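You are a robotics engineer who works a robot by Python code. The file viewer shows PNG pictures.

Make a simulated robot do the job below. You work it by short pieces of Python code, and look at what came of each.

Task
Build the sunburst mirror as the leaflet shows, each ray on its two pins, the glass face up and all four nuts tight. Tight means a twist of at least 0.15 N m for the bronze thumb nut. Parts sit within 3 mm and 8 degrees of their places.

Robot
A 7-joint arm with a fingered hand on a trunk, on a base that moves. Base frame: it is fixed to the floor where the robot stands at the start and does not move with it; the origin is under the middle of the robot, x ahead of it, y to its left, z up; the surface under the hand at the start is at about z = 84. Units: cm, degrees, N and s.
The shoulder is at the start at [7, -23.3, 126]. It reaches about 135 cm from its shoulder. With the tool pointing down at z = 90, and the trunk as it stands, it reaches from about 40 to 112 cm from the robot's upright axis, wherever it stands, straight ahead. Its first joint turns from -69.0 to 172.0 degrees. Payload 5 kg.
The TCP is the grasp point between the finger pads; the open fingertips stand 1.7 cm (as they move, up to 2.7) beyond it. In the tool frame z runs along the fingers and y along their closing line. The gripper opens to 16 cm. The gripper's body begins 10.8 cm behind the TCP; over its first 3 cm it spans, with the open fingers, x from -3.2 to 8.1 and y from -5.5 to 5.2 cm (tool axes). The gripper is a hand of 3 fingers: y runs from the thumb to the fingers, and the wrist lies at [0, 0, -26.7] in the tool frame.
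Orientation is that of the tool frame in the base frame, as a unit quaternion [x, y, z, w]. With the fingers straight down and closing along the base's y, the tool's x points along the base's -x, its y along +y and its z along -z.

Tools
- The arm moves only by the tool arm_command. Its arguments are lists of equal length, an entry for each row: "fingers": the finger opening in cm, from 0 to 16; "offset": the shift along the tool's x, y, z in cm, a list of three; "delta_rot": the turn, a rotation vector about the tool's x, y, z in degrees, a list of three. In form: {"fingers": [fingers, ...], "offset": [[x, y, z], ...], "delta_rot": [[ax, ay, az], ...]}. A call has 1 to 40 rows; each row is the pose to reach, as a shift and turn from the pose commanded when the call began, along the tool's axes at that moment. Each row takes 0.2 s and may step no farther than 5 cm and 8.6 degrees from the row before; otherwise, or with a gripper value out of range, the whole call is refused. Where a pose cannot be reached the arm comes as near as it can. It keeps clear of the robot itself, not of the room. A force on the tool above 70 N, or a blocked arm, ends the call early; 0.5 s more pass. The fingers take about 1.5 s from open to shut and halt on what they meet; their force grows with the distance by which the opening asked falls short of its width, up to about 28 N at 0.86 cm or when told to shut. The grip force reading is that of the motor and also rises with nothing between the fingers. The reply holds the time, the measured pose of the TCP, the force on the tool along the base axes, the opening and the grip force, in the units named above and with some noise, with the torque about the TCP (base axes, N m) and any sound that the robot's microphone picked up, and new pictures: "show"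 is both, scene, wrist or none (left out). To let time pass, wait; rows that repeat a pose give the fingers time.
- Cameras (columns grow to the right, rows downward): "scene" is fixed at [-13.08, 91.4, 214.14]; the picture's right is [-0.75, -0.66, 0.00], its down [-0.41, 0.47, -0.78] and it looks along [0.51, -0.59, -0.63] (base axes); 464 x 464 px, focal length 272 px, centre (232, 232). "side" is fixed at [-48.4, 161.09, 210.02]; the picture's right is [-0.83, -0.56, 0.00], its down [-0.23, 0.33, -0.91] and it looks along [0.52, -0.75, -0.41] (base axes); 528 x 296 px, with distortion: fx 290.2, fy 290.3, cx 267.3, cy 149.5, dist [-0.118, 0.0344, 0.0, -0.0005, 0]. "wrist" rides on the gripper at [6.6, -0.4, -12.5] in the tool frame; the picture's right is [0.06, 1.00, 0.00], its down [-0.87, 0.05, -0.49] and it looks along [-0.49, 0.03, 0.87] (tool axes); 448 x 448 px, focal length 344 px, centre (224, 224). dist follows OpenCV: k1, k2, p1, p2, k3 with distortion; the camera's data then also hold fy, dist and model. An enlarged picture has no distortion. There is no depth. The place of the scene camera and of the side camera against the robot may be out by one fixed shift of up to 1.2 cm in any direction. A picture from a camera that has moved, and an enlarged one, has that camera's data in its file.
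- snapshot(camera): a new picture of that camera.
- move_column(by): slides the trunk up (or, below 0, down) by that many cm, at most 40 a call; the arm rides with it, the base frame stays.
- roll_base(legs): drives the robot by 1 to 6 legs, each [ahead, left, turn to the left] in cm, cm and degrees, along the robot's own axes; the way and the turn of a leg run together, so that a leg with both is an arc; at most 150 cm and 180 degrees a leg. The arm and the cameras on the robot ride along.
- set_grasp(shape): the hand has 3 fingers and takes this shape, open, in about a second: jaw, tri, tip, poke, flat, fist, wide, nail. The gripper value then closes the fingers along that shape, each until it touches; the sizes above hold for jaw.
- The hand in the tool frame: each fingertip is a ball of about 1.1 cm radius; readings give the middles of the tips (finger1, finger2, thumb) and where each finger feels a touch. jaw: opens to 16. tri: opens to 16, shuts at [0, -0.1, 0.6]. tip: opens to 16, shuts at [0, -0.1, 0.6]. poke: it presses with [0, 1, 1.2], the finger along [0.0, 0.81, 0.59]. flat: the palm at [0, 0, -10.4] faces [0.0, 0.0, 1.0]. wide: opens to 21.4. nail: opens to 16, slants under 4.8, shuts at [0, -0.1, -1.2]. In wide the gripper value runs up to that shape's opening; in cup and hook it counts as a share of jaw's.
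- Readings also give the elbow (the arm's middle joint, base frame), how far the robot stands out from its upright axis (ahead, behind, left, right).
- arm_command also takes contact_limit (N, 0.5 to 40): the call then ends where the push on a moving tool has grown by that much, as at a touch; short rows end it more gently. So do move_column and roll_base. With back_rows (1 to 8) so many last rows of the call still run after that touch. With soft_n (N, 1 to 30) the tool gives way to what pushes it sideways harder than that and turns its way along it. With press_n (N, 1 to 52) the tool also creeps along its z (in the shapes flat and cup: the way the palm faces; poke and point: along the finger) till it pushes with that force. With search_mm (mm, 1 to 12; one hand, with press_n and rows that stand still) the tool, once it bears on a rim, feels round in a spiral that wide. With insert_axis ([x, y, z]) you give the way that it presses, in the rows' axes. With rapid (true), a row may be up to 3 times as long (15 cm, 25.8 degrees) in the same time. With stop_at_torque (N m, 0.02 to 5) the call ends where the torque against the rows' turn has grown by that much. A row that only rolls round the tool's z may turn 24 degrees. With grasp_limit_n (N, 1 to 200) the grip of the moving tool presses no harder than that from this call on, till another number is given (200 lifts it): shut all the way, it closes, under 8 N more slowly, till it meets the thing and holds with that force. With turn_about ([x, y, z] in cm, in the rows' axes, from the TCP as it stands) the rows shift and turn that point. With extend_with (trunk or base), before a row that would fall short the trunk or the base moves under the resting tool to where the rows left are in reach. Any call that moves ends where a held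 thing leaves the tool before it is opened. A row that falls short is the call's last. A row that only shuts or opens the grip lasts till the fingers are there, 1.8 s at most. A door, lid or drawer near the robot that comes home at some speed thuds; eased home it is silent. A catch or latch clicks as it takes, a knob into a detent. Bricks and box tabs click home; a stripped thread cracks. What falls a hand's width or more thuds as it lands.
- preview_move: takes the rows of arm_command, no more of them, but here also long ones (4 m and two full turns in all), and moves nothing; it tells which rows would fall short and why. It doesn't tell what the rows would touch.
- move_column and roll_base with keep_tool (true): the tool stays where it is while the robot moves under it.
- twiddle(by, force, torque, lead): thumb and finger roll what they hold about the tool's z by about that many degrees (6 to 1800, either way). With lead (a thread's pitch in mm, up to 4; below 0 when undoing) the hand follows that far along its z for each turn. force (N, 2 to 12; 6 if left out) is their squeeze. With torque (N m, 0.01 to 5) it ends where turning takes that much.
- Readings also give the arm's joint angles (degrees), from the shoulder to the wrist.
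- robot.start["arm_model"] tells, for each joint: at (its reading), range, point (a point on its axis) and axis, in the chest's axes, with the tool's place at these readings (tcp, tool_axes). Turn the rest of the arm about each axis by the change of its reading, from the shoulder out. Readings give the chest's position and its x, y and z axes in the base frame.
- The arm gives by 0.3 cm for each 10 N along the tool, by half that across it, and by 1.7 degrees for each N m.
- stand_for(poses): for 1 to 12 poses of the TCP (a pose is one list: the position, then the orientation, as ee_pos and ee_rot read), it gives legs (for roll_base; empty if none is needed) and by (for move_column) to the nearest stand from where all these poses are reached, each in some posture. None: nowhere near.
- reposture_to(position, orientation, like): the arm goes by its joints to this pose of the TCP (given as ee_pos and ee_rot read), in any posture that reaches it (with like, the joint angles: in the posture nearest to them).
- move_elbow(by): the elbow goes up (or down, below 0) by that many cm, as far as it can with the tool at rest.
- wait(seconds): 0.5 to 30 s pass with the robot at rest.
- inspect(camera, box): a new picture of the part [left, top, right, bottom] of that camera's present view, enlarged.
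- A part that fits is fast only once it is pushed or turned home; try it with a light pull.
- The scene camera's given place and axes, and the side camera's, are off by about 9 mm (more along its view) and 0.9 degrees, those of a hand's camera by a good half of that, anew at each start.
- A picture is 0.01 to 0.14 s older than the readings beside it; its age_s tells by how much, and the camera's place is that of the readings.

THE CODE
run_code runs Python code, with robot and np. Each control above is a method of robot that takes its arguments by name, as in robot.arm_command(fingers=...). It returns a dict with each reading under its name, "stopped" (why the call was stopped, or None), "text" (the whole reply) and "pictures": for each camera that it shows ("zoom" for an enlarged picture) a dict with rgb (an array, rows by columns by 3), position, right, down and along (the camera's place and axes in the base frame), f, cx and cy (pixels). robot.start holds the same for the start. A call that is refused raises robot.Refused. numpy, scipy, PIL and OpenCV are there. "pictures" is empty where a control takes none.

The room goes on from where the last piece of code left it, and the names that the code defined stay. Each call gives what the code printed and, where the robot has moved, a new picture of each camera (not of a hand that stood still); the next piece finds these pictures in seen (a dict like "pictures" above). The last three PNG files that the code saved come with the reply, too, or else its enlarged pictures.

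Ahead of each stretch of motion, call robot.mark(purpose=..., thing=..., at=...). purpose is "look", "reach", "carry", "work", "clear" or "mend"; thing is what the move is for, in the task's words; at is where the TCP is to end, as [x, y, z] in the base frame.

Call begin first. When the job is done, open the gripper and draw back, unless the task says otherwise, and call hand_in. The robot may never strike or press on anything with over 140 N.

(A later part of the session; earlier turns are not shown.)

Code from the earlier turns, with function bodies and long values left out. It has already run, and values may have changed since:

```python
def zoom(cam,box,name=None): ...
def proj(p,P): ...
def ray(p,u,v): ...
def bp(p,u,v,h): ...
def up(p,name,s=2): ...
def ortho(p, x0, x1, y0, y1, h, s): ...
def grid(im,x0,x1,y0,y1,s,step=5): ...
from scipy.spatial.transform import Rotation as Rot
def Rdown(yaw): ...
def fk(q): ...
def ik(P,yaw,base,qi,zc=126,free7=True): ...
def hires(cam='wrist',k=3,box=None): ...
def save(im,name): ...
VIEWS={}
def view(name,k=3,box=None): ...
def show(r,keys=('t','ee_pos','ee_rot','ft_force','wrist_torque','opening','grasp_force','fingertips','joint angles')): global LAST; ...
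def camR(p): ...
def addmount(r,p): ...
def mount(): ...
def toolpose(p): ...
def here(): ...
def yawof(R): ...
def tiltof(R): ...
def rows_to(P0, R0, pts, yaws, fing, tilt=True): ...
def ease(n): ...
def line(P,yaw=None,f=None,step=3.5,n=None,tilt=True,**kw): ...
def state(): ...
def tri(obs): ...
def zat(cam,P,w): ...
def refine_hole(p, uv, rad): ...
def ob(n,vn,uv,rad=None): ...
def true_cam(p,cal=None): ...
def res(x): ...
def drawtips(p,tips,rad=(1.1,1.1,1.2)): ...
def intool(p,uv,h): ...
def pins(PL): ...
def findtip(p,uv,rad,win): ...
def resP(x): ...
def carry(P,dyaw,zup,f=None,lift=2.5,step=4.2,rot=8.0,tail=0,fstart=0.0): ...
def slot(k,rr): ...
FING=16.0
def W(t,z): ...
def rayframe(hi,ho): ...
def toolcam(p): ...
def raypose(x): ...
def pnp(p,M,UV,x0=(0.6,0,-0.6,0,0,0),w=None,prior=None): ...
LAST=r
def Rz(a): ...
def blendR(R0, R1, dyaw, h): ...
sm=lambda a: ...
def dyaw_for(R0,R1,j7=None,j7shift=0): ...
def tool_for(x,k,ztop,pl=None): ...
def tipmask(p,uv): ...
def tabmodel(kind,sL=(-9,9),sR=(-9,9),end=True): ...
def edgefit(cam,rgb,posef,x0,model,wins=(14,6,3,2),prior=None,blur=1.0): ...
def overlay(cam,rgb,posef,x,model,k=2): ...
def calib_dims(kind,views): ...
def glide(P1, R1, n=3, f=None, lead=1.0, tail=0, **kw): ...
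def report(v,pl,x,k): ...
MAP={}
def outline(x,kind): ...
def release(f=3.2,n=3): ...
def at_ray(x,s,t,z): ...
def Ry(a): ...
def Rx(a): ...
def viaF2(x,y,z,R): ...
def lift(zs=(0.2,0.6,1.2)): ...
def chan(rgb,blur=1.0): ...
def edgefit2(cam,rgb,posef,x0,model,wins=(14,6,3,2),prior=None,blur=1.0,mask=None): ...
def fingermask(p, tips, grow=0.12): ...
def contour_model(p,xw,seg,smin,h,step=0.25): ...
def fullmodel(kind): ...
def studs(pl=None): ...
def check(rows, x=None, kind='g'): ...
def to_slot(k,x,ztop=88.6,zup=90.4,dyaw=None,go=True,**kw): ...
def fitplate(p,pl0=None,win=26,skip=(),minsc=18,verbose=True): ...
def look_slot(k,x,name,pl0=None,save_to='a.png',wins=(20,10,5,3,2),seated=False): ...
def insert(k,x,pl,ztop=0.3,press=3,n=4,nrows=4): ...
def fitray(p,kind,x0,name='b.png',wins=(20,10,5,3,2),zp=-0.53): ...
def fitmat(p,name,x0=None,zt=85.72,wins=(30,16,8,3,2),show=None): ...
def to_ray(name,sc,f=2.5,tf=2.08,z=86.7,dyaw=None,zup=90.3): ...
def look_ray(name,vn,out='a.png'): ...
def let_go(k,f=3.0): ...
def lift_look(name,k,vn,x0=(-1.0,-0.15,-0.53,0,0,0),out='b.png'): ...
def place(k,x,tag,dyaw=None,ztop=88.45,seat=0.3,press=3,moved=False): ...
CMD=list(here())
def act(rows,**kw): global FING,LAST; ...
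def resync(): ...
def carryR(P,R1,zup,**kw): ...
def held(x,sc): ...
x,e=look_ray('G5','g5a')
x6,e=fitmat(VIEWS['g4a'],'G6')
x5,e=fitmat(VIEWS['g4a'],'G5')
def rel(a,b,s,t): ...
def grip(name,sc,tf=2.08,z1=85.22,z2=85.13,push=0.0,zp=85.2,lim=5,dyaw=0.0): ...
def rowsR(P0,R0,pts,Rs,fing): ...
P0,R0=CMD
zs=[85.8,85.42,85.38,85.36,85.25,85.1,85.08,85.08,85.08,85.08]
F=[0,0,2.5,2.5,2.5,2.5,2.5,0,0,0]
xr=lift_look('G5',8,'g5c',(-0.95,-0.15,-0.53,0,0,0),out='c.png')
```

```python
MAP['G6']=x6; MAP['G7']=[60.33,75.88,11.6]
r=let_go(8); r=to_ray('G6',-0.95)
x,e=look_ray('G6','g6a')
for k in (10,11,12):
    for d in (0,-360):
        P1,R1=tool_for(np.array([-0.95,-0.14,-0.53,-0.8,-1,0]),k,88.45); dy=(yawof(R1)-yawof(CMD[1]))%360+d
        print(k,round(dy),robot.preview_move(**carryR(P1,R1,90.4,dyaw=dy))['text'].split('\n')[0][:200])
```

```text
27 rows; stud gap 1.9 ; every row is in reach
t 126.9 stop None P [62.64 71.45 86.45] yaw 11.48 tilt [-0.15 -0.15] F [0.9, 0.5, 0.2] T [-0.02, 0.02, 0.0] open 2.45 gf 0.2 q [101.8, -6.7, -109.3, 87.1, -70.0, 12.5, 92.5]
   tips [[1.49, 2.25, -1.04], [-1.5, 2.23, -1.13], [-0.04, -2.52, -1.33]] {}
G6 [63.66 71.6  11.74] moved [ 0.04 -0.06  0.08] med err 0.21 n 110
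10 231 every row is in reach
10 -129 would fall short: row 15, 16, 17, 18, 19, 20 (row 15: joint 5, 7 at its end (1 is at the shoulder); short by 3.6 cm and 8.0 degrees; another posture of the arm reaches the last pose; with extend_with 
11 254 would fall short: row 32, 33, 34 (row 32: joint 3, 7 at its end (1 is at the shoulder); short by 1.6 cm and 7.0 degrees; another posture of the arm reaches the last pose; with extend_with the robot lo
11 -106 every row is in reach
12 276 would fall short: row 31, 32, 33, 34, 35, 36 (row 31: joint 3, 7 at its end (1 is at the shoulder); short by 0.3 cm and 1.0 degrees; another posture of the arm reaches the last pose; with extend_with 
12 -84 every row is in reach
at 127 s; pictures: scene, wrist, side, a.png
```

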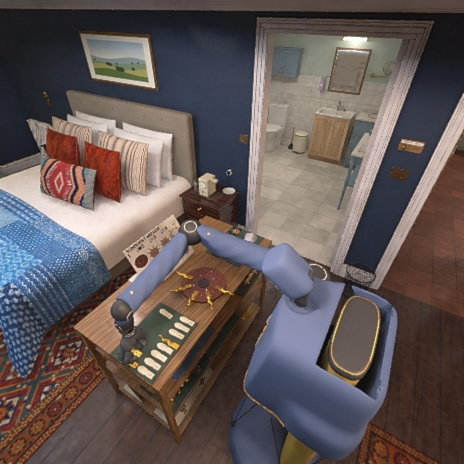

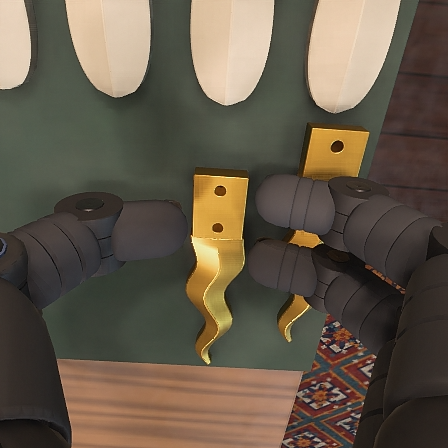

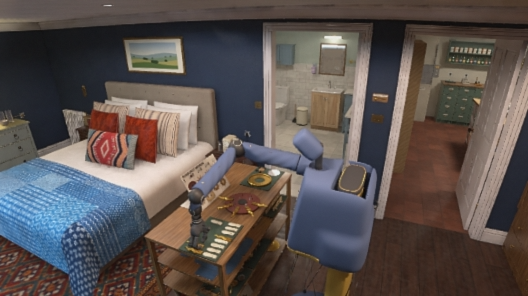

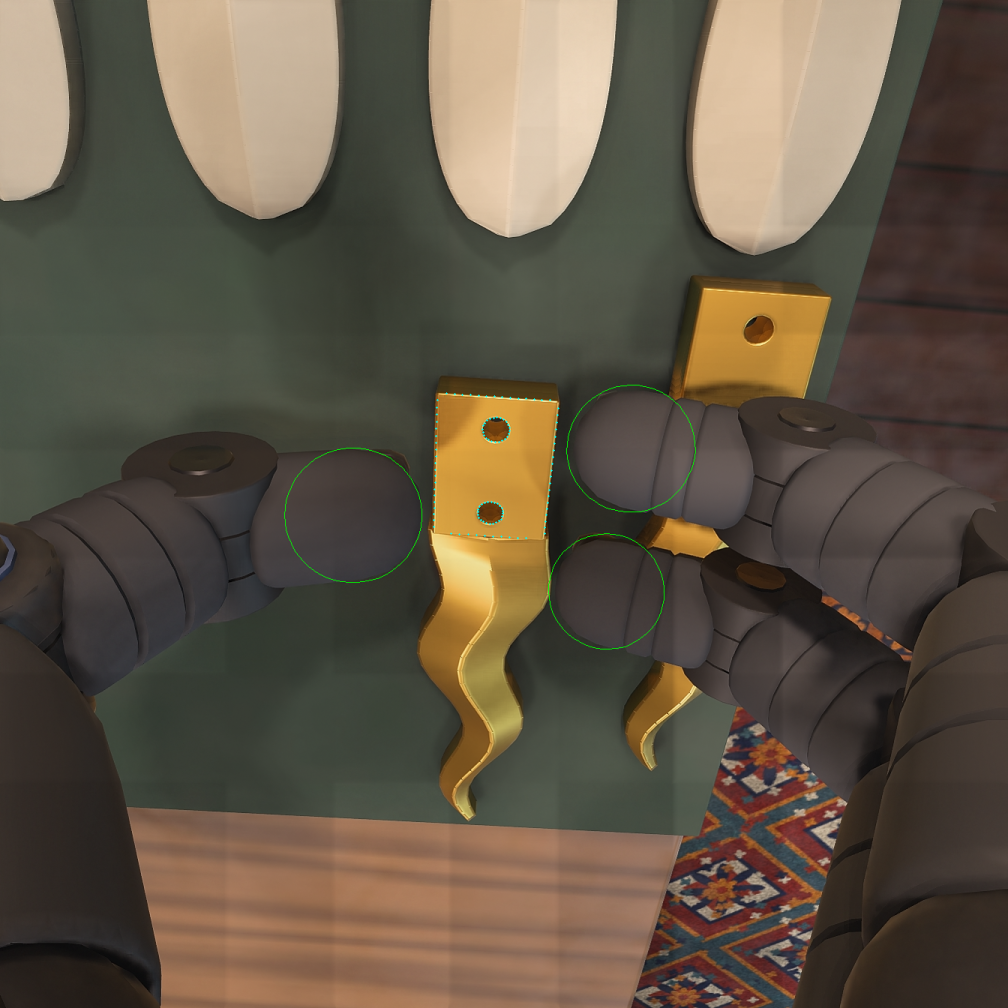

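```python
def unwrapped(R):
    y=yawof(R); g=85-LAST['joint angles'][6]; return y+360*round((g-y)/360)
def dyaw_for(R0,R1,**kw):
    y=(yawof(R1)+107)%360-107      # goals from -107 to 253 degrees
    return y-unwrapped(R0)
MAP['G6']=x
r=grip('G6',-0.95,tf=2.15,z1=85.17,z2=85.1); xr=lift_look('G6',10,'g6b',(-0.95,-0.15,-0.53,0,0,0),out='c.png')
if held(xr,-0.95) and xr[2]<-0.42: res_=place(10,xr,'g6')
```

```text
t 129.2 stop None P [62.63 71.16 85.13] yaw 12.11 tilt [0.35 0.39] F [-1.2, 0.9, 3.1] T [0.05, 0.0, 0.01] open 1.83 gf 5.5 q [100.9, -6.4, -109.8, 87.3, -69.2, 11.2, 92.0]
   tips [[1.44, 1.76, -1.18], [-1.55, 1.86, -1.19], [-0.13, -2.22, -1.43]] {'mean force': [0.03, 0.8, 3.57], 'touch': [[1.48, 1.12, -0.67], [-2.11, 1.17, -0.24], [-0.11, -1.31, -0.62]]}
t 130.2 stop None P [62.8  71.18 86.29] yaw 12.01 tilt [0.3  0.27] F [0.6, 0.0, -0.2] T [0.04, 0.01, -0.02] open 1.77 gf 5.1 q [102.2, -6.3, -109.8, 87.7, -69.1, 12.3, 92.3]
   tips [[1.44, 1.76, -1.18], [-1.55, 1.86, -1.19], [-0.13, -2.22, -1.43]] {'touch': [[1.68, 1.13, -0.33], [-2.1, 1.23, -0.2], [-0.64, -1.44, -0.33]]}
ray [-0.895 -0.164 -0.534 -1.68  -1.247  0.   ] med err tab 0.24 blade 0.52 n 149
32 rows; stud gap 0.5 ; every row is in reach
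t 136.9 stop None P [66.74 11.74 88.03] yaw -116.36 tilt [0.6  0.87] F [-0.1, 0.0, 0.2] T [-0.02, -0.02, 0.05] open 1.75 gf 5.8 q [117.7, 52.7, -129.6, 124.4, -66.1, 3.7, -166.8]
   tips [[1.44, 1.76, -1.18], [-1.55, 1.86, -1.19], [-0.01, -2.12, -1.37]] {'touch': [[1.53, 1.13, -0.36], [-2.03, 1.26, -0.21], [-0.65, -1.38, -0.24]]}
plate [70.844 19.981 16.803 86.85 ] n 8 / 8 rms 0.45
ray [-0.892 -0.162 -0.498 -1.776 -1.074  0.   ] med err tab 0.44 blade 0.64 n 142
ray 10 vs pin: ds -0.056 dt 0.139 top above pin tip 1.659 | yaw 0.1 pitch -0.0 roll 0.1
t 139.3 stop None P [66.6  11.71 86.52] yaw -116.32 tilt [0.67 0.91] F [2.3, -1.2, 4.7] T [-0.02, -0.01, 0.03] open 1.75 gf 5.1 q [114.1, 53.6, -126.5, 124.2, -67.5, 1.8, -167.2]
   tips [[1.44, 1.76, -1.18], [-1.55, 1.86, -1.19], [-0.01, -2.12, -1.37]] {'mean force': [0.25, 0.13, 1.34], 'touch': [[1.55, 1.06, -0.3], [-2.2, 1.2, -0.11], [-0.6, -1.44, -0.24]]}
plate [70.802 19.959 16.933 86.878] n 7 / 7 rms 0.46
ray [-0.881 -0.158 -0.511 -1.625 -0.243  0.   ] med err tab 0.38 blade 0.79 n 143
ray 10 vs pin: ds -0.008 dt 0.038 top above pin tip 0.136 | yaw 0.1 pitch 0.9 roll 0.2
at 139 s; pictures: scene, wrist, side, c.png, b.png, a.png
```

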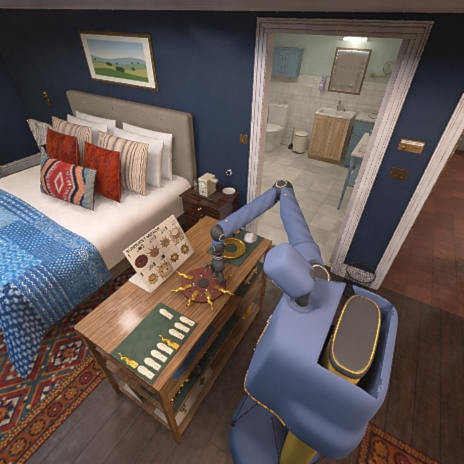

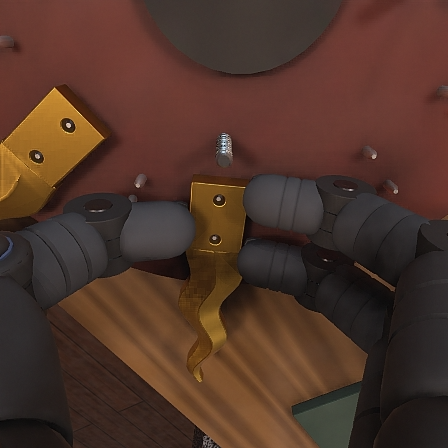

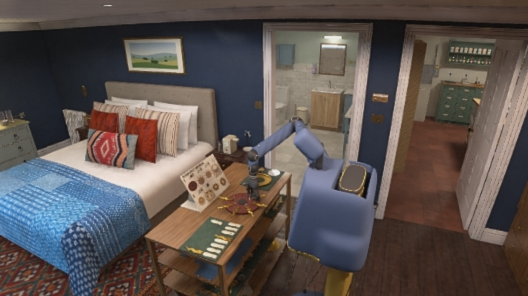

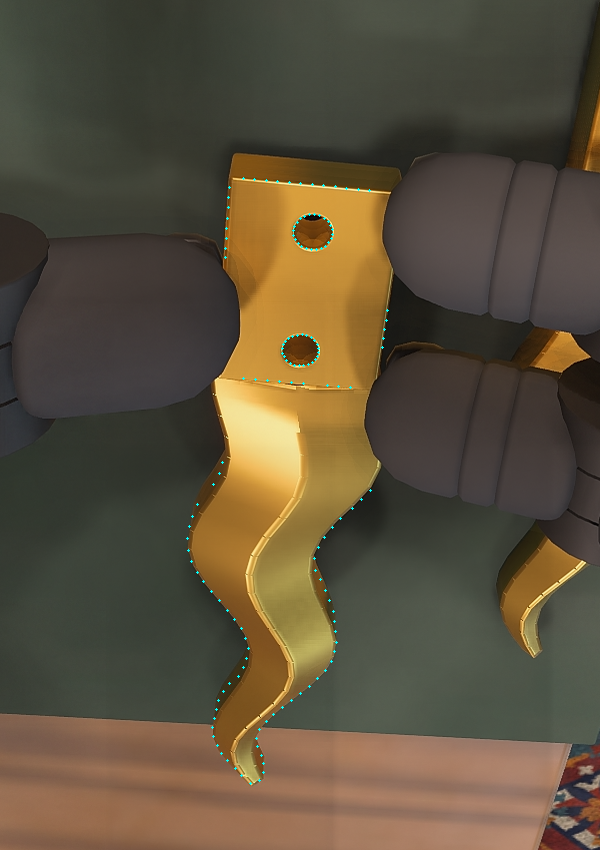

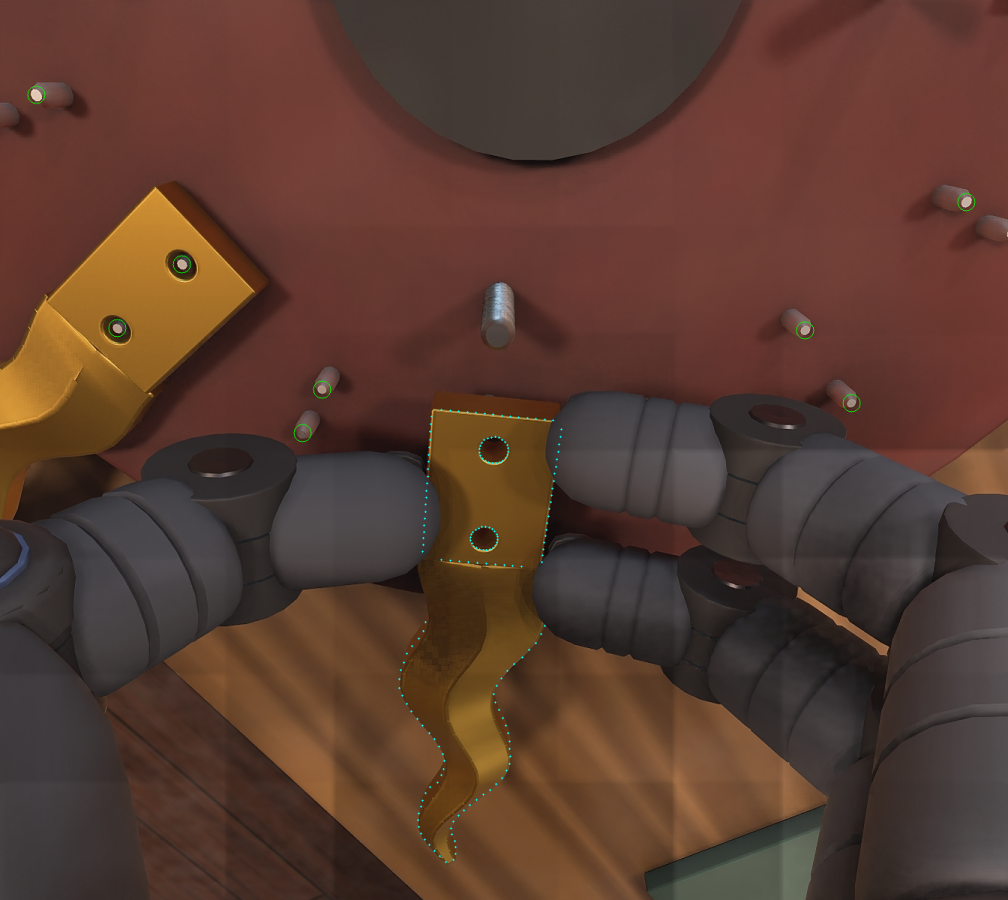

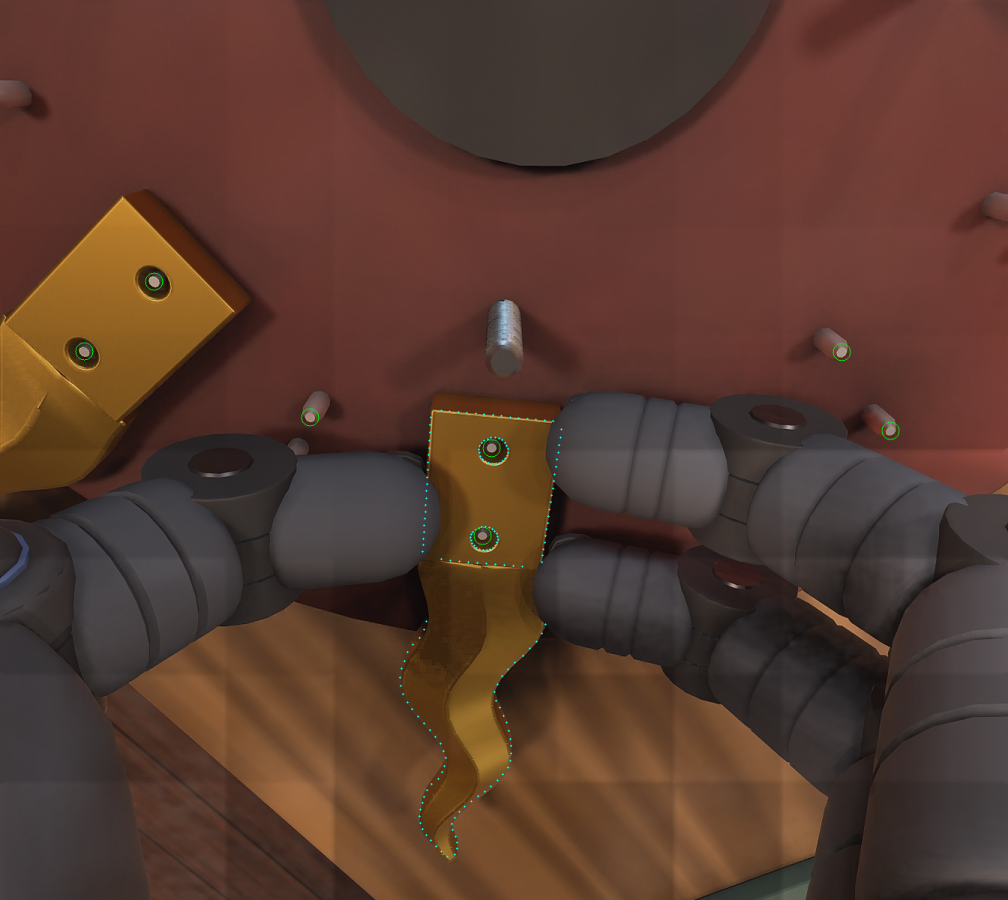

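```python
r=let_go(10); r=to_ray('G7',-0.95,tf=2.25)
x,e=look_ray('G7','g7a','c.png')
if e<0.6 and np.hypot(*(np.array(x)-MAP['G7'])[:2])<0.6:
    MAP['G7']=x
    r=grip('G7',-0.95,tf=2.25,z1=85.13,z2=85.08); xr=lift_look('G7',12,'g7b',(-0.95,-0.15,-0.53,0,0,0),out=None)
    if held(xr,-0.95) and xr[2]<-0.42: res_=place(12,xr,'g7')
```

```text
33 rows; stud gap 1.52 ; every row is in reach
t 149.4 stop None P [59.35 75.9  86.65] yaw 11.89 tilt [0.01 0.15] F [0.3, -0.1, -0.5] T [-0.01, -0.03, 0.01] open 2.61 gf 0.0 q [101.6, -11.0, -107.9, 84.7, -70.9, 12.8, 94.3]
   tips [[1.63, 2.34, -1.21], [-1.48, 2.25, -1.18], [-0.01, -2.49, -1.27]] {}
G7 [60.31 75.9  11.74] moved [-0.02  0.02  0.14] med err 0.25 n 104
t 151.7 stop None P [59.27 75.64 85.02] yaw 11.33 tilt [-0.14  0.05] F [0.0, 0.9, 1.2] T [-0.04, 0.0, 0.01] open 1.88 gf 4.7 q [100.4, -11.0, -108.5, 84.5, -70.5, 11.8, 94.5]
   tips [[1.5, 1.93, -1.22], [-1.48, 1.87, -1.15], [0.04, -2.2, -1.43]] {'mean force': [0.16, 0.06, 2.25], 'touch': [[1.49, 1.09, -0.71], [-2.02, 1.17, -0.32], [-0.19, -1.36, -0.56]]}
t 152.6 stop None P [59.43 75.46 86.24] yaw 11.30 tilt [0.02 0.22] F [-0.4, 0.9, 0.3] T [0.01, 0.01, 0.0] open 1.83 gf 5.0 q [101.1, -10.7, -107.8, 84.9, -71.0, 12.2, 94.7]
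   tips [[1.42, 1.77, -1.18], [-1.48, 1.87, -1.15], [0.04, -2.2, -1.43]] {'touch': [[1.56, 1.13, -0.42], [-2.02, 1.2, -0.29], [-0.53, -1.26, -0.27]]}
ray [-0.964 -0.119 -0.539 -0.427 -3.465  0.   ] med err tab 0.28 blade 0.43 n 143
21 rows; stud gap 0.89 ; every row is in reach
t 158.0 stop None P [73.77 11.24 88.14] yaw -72.67 tilt [-1.1   2.99] F [-0.1, 0.5, -0.1] T [0.06, 0.03, 0.03] open 1.72 gf 5.2 q [110.8, 53.5, -120.5, 113.5, -70.6, 7.7, 140.5]
   tips [[1.42, 1.77, -1.18], [-1.48, 1.87, -1.15], [0.03, -2.2, -1.29]] {'touch': [[1.6, 1.12, -0.28], [-2.1, 1.21, -0.16], [-0.48, -1.36, -0.31]]}
plate [70.874 20.02  16.892 86.828] n 7 / 7 rms 0.35
ray [-0.966 -0.158 -0.506 -0.889 -3.263  0.   ] med err tab 0.44 blade 0.52 n 140
ray 12 vs pin: ds 0.074 dt 0.067 top above pin tip 1.760 | yaw -0.4 pitch -0.1 roll -0.2
t 160.3 stop None P [73.63 11.3  86.58] yaw -72.17 tilt [-0.88  3.32] F [-0.7, -2.7, 3.3] T [0.01, 0.07, -0.01] open 1.66 gf 5.1 q [109.2, 53.6, -120.5, 113.4, -69.4, 6.3, 139.8]
   tips [[1.44, 1.83, -1.08], [-1.48, 1.87, -1.15], [0.03, -2.2, -1.29]] {'mean force': [-1.18, -0.99, 1.28], 'touch': [[1.33, 1.11, -0.34], [-2.17, 1.24, -0.22], [-0.5, -1.36, -0.33]]}
plate [70.794 19.981 16.891 86.917] n 7 / 7 rms 0.22
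ray [-0.964 -0.159 -0.515 -0.672 -2.689  0.   ] med err tab 0.47 blade 0.47 n 138
ray 12 vs pin: ds -0.038 dt 0.045 top above pin tip 0.121 | yaw 0.3 pitch 0.7 roll 0.1
at 160 s; pictures: scene, wrist, side, c.png, b.png, a.png
```

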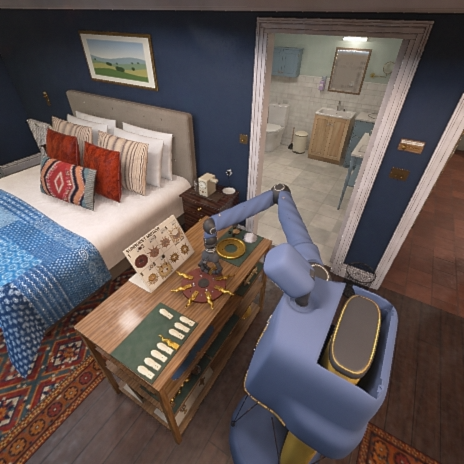

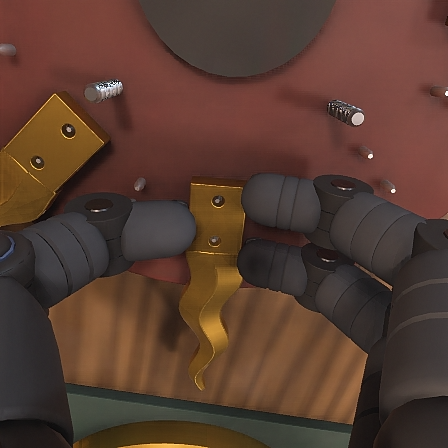

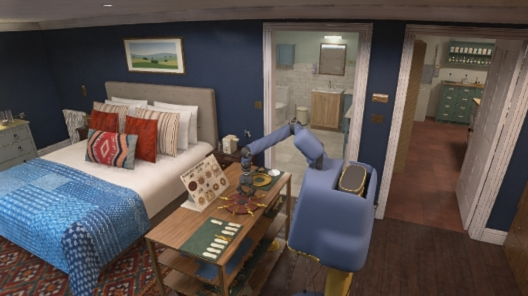

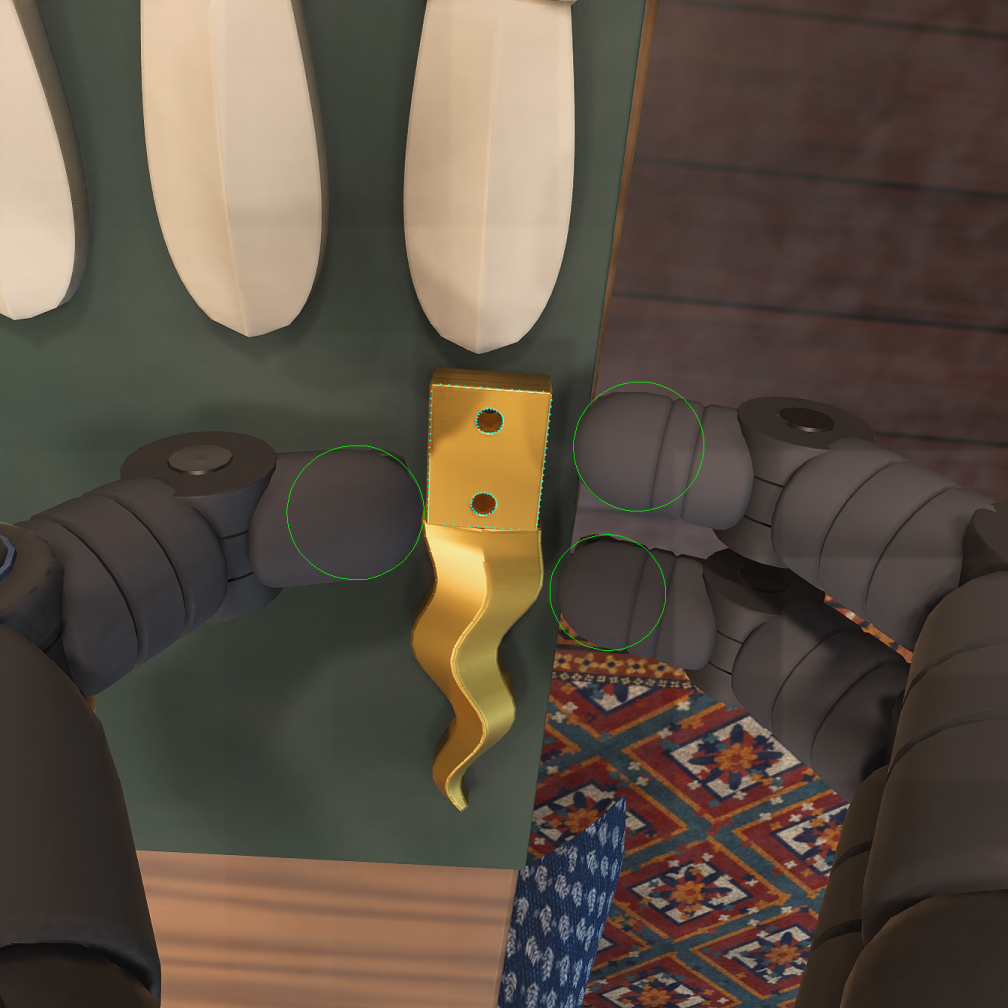

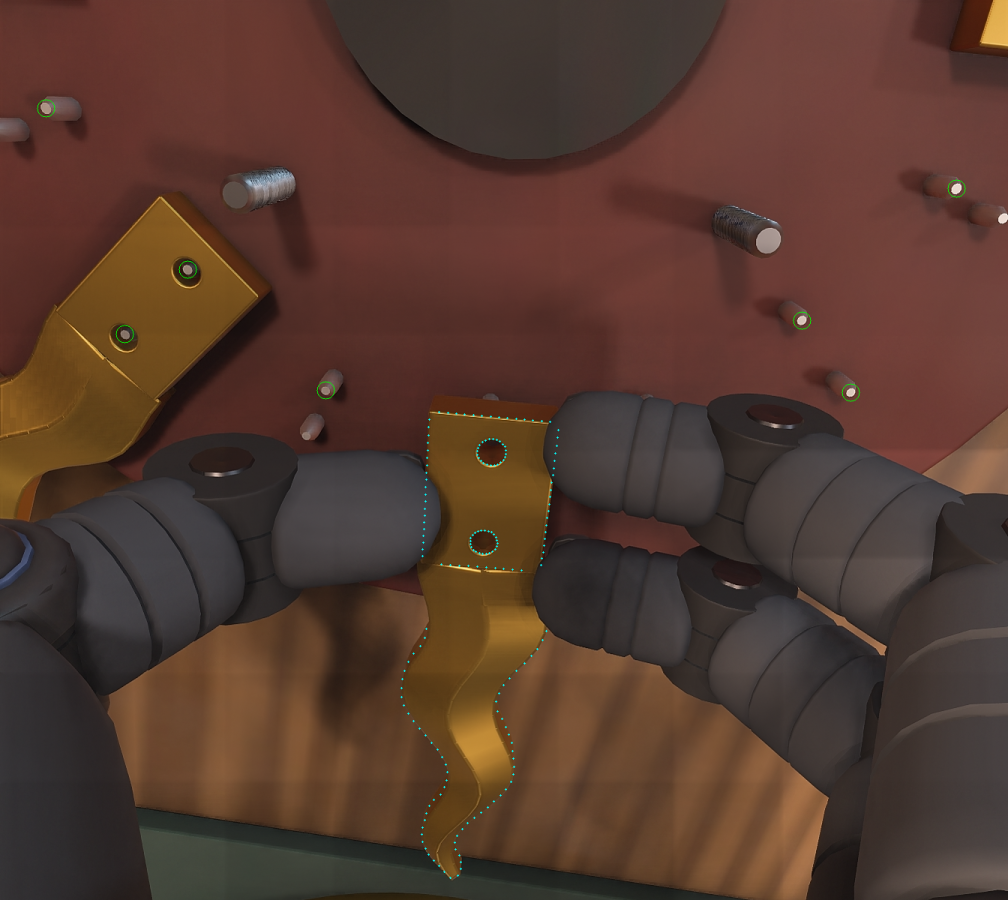

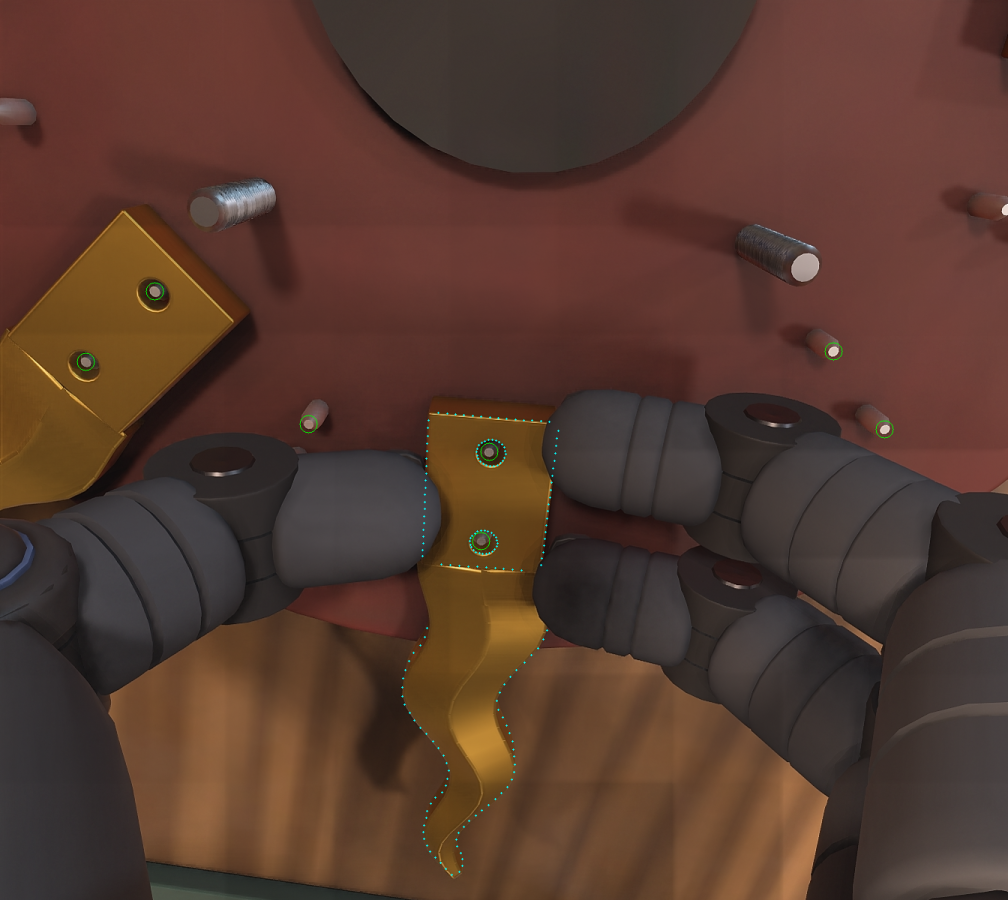

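```python
MAP['G8']=[53.12,57.15,10.2]
for n in ['C2','C3','C4','C5','C6','C7','C8']: MAP[n][1]-=0.1
r=let_go(12); r=to_ray('G8',-4.2,tf=2.2,z=86.6)
v=view('g8a',3); im=drawtips(v,v['tips']); x8,e=fitmat(v,'G8',show=im); save(im,'a.png')
```

```text
17 rows; stud gap 1.47 ; every row is in reach
t 166.2 stop None P [48.97 56.37 86.54] yaw 10.25 tilt [ 0.05 -0.05] F [0.1, -0.6, 0.3] T [-0.01, 0.04, -0.04] open 2.5 gf 0.2 q [105.7, 3.4, -110.1, 118.7, -66.2, 4.7, 113.3]
   tips [[1.48, 2.46, -1.1], [-1.44, 2.33, -1.16], [-0.03, -2.51, -1.35]] {}
G8 [53.25 57.09 10.83] moved [ 0.13 -0.06  0.63] med err 0.25 n 109
at 166 s; pictures: scene, wrist, side, a.png
```

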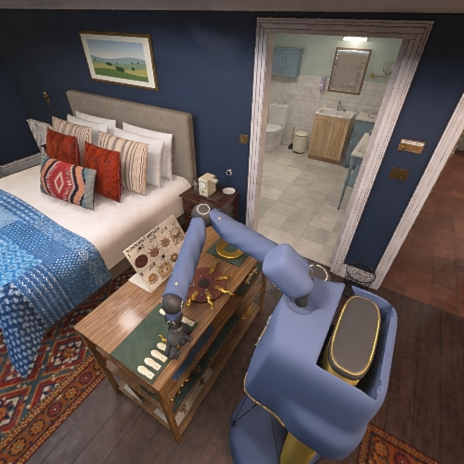

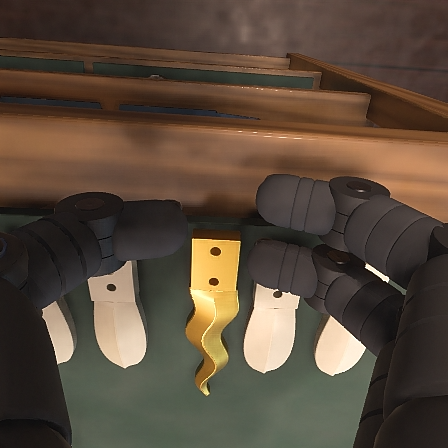

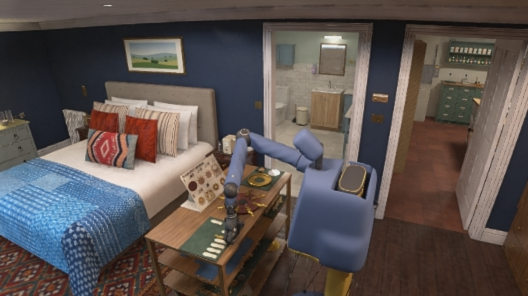

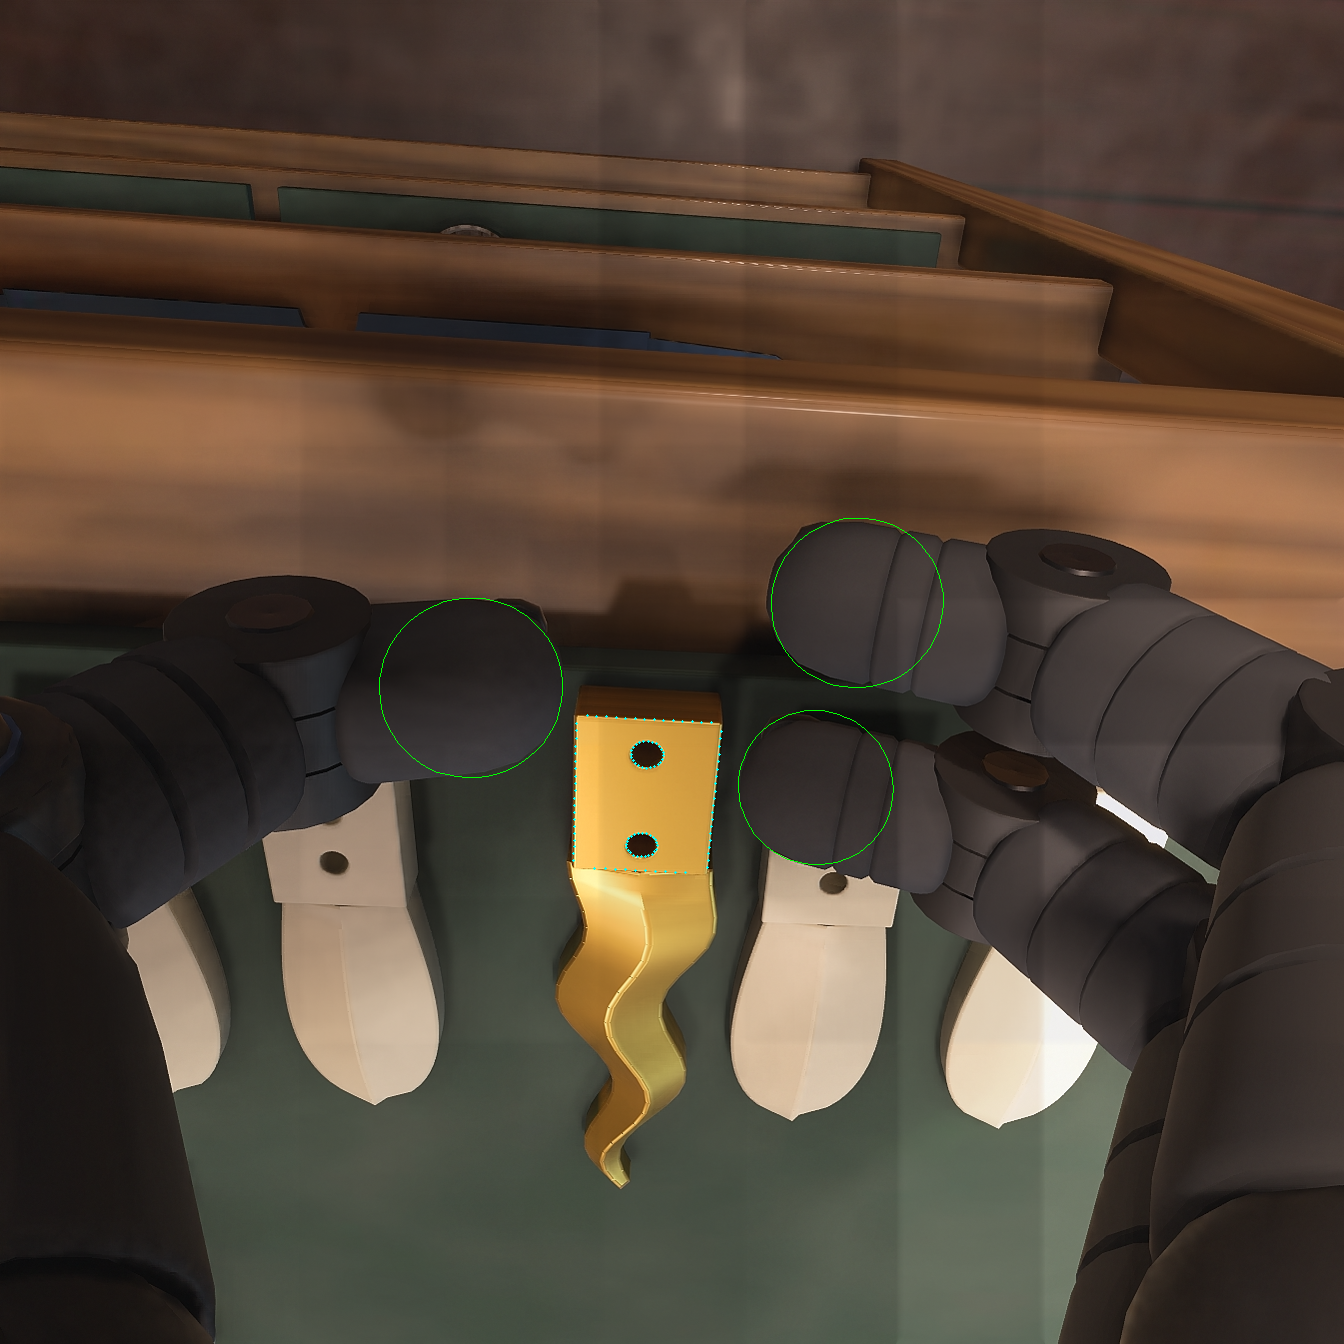

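```python
MAP['G8']=x8; v=VIEWS['g8a']
for uv in [(762,922),(892,926),(404,907),(273,902)]:
    X=intool(v,uv,85.72)[0]; print(((X[:2]-x8[:2])@Rz(x8[2])[:2,:2]).round(2))
P0,R0=here(); Rl=Rdown(x8[2]).as_matrix(); yf=2.3; dz=0.5*(P0[2]-CMD[0][2])
W_=lambda tf,z: at_ray(x8,-4.22,tf-yf,z+dz)
pts=[W_(2.2,86.1),W_(2.2,85.55),W_(2.2,85.17),W_(1.9,85.13),W_(1.4,85.13),W_(1.03,85.13),W_(1.03,85.15),W_(1.15,85.7)]
pred=[*at_ray(x8,0.12,-0.7,0)[:2],x8[2]+5.7]
Pg=at_ray(pred,-1.05,2.0-2.13,86.5); Rg=Rdown(pred[2]).as_matrix()
h=np.array([0.2,0.55,0.85,1.0]); last=pts[-1]
pts+=[last+(Pg-last)*a+[0,0,b] for a,b in zip(h,(0.35,0.3,0.1,0))]+[Pg]; Rs=[Rl]*8+blendR(Rl,Rg,5.7,h)+[Rg]
robot.mark(purpose='work',thing='gold ray',at=[float(a) for a in pts[5]])
r=act(rowsR(P0,R0,pts,Rs,[2.5]*7+[2.15]*6)); state()
v=view('g8b',3); im=drawtips(v,v['tips']); x,e=fitmat(v,'G8',pred,show=im); save(im,'a.png')
```

```text
[1.64 2.27]
[1.58 4.64]
[ 1.72 -4.23]
[ 1.76 -6.58]
t 169.3 stop None P [52.55 55.89 86.47] yaw 16.21 tilt [-0.23  0.06] F [0.7, -0.1, -0.2] T [0.01, -0.01, 0.0] open 2.14 gf 0.2 q [106.1, 5.3, -111.4, 115.9, -65.3, 6.2, 102.6]
   tips [[1.52, 2.09, -1.15], [-1.57, 2.06, -1.12], [-0.02, -2.18, -1.27]] {}
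G8 [53.42 56.28 17.39] moved [ 0.18 -0.81  6.56] med err 0.26 n 93
at 169 s; pictures: scene, wrist, side, a.png
```

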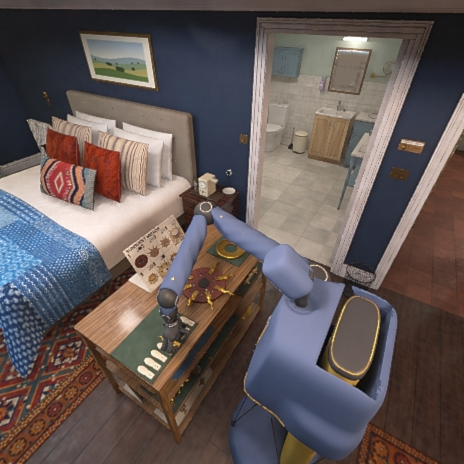

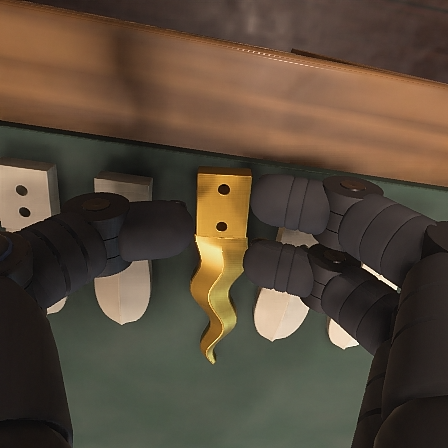

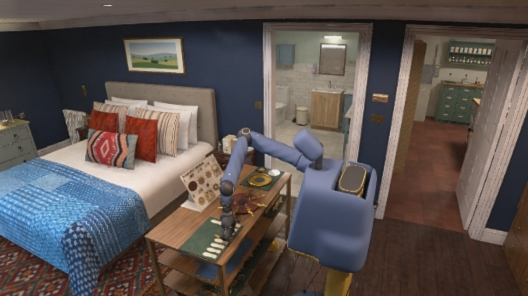

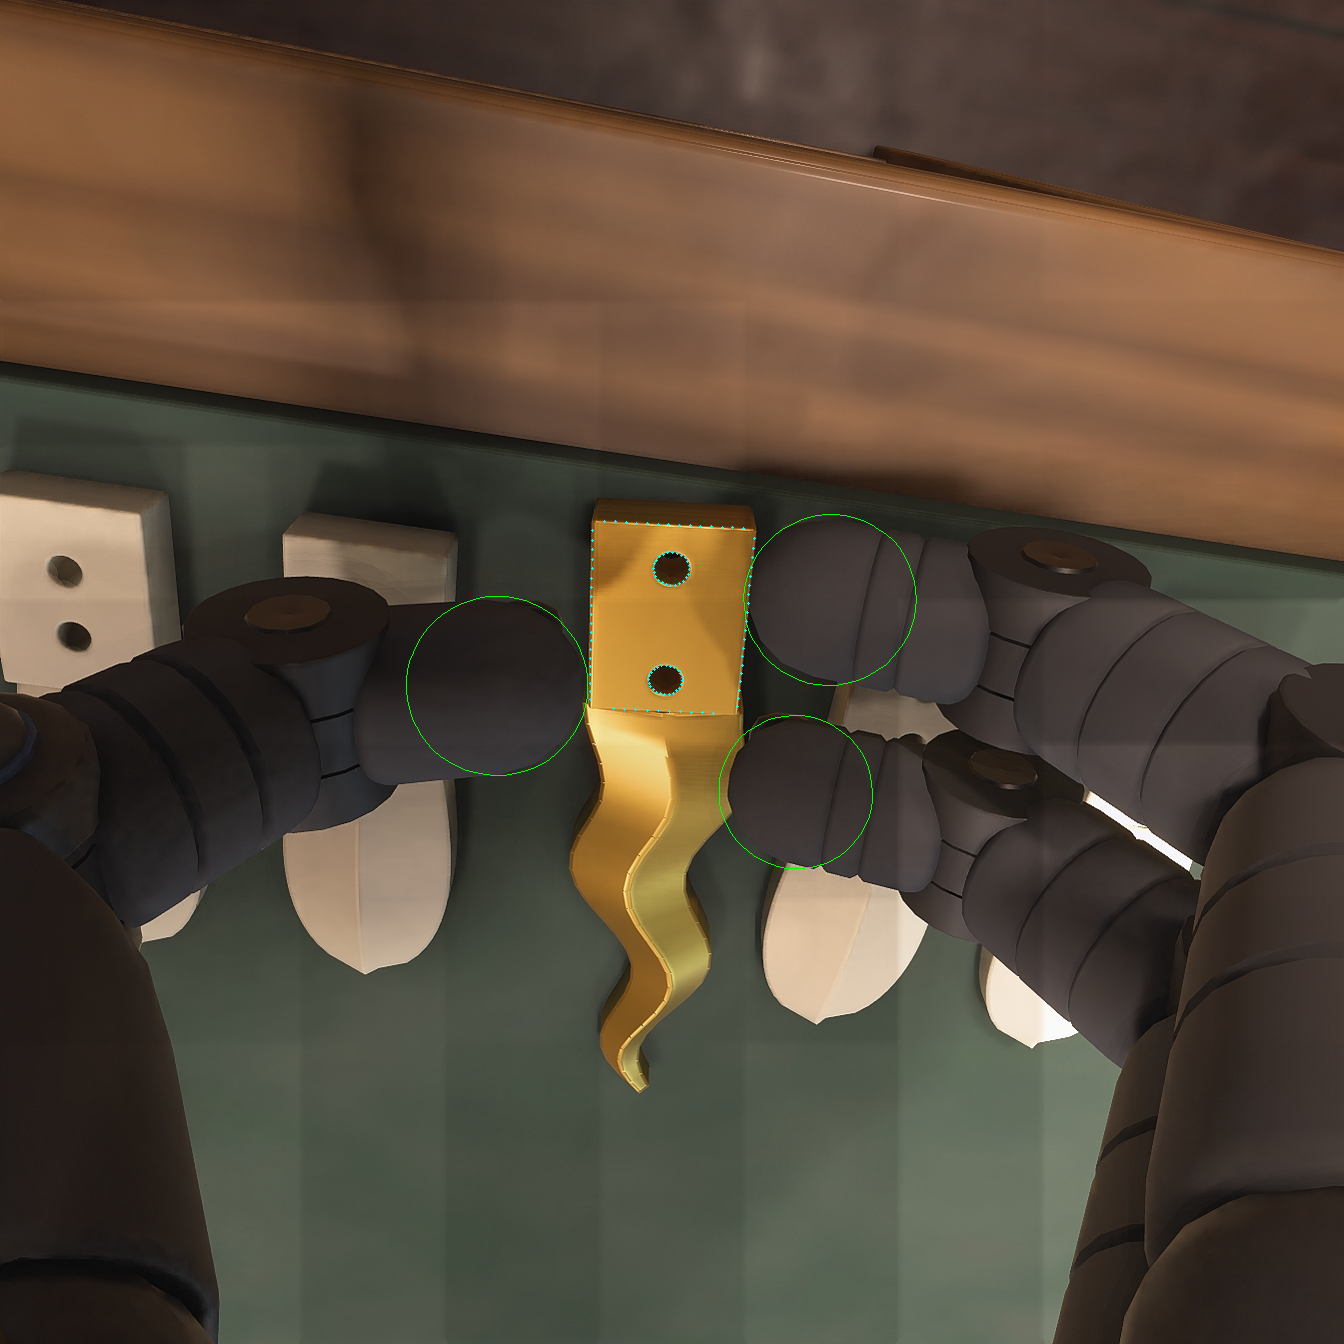

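```python
MAP['G8']=x
robot.mark(purpose='reach',thing='gold ray',at=[float(a) for a in at_ray(x,-1.05,0.1,85.15)])
r=grip('G8',-1.05,tf=2.22,z1=85.22,z2=85.08); xr=lift_look('G8',14,'g8c',(-1.05,-0.15,-0.5,0,0,0),out='c.png')
if held(xr,-1.05) and xr[2]<-0.42: res_=place(14,xr,'g8')
```

```text
t 171.6 stop None P [52.47 56.31 85.4 ] yaw 17.72 tilt [0.24 0.26] F [-1.4, -0.2, 9.5] T [0.09, -0.06, 0.02] open 1.71 gf 5.0 q [105.5, 4.6, -112.5, 115.6, -64.5, 4.6, 101.5]
   tips [[1.47, 1.76, -1.14], [-1.55, 1.84, -1.29], [0.04, -2.12, -1.3]] {'mean force': [-1.26, -1.01, 9.55], 'touch': [[1.36, 1.12, -0.36], [-1.7, 1.74, -0.41], [0.03, -1.27, -0.26]]}
t 173.3 stop None P [52.27 56.05 86.21] yaw 17.68 tilt [0.13 0.12] F [0.8, -0.5, -0.6] T [0.0, 0.0, 0.01] open 1.65 gf 5.2 q [106.1, 4.8, -111.8, 116.1, -65.0, 5.3, 101.8]
   tips [[1.49, 1.85, -1.14], [-1.5, 1.91, -1.23], [0.04, -2.12, -1.3]] {'touch': [[1.27, 1.13, -0.2], [-1.32, 1.19, -0.22], [0.24, -1.23, -0.14]]}
ray [-0.937 -0.037 -0.481  0.653  1.62   0.   ] med err tab 0.28 blade 0.79 n 143
17 rows; stud gap 0.51 ; every row is in reach
t 177.7 stop None P [78.99 15.76 87.98] yaw -28.74 tilt [ 1.5  -1.08] F [-0.9, 0.1, 0.2] T [-0.05, 0.02, 0.01] open 1.58 gf 5.1 q [111.5, 43.9, -123.7, 107.2, -68.7, 7.3, 99.2]
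   tips [[1.47, 1.75, -1.21], [-1.46, 1.85, -1.23], [0.04, -2.12, -1.3]] {'touch': [[1.27, 1.13, -0.17], [-1.33, 1.15, -0.16], [0.25, -1.35, -0.2]]}
plate [70.736 19.933 16.876 86.874] n 7 / 7 rms 0.39
ray [-0.906 -0.068 -0.519  0.591  3.052  0.   ] med err tab 0.34 blade 0.74 n 129
ray 14 vs pin: ds -0.025 dt 0.139 top above pin tip 1.652 | yaw -0.0 pitch 1.2 roll -0.2
t 179.9 stop None P [79.15 15.55 87.3 ] yaw -28.72 tilt [ 2.51 -1.11] F [-0.5, 0.8, 2.7] T [0.01, 0.04, 0.01] open 1.64 gf 5.3 q [111.0, 44.4, -123.5, 107.7, -68.3, 5.6, 99.3]
   tips [[1.51, 1.8, -1.22], [-1.5, 1.85, -1.23], [0.04, -2.12, -1.3]] {'mean force': [-0.48, 0.78, 7.97], 'touch': [[1.42, 1.08, -0.59], [-1.31, 1.04, -0.3], [0.09, -1.29, -0.38]]}
plate [70.842 19.92  16.928 86.788] n 5 / 6 rms 0.39
ray [-0.986 -0.106 -0.494  1.331  3.313  0.   ] med err tab 0.48 blade 0.87 n 134
ray 14 vs pin: ds 0.183 dt -0.067 top above pin tip 1.047 | yaw 0.7 pitch 0.6 roll 0.2
at 180 s; pictures: scene, wrist, side, c.png, b.png, a.png
```

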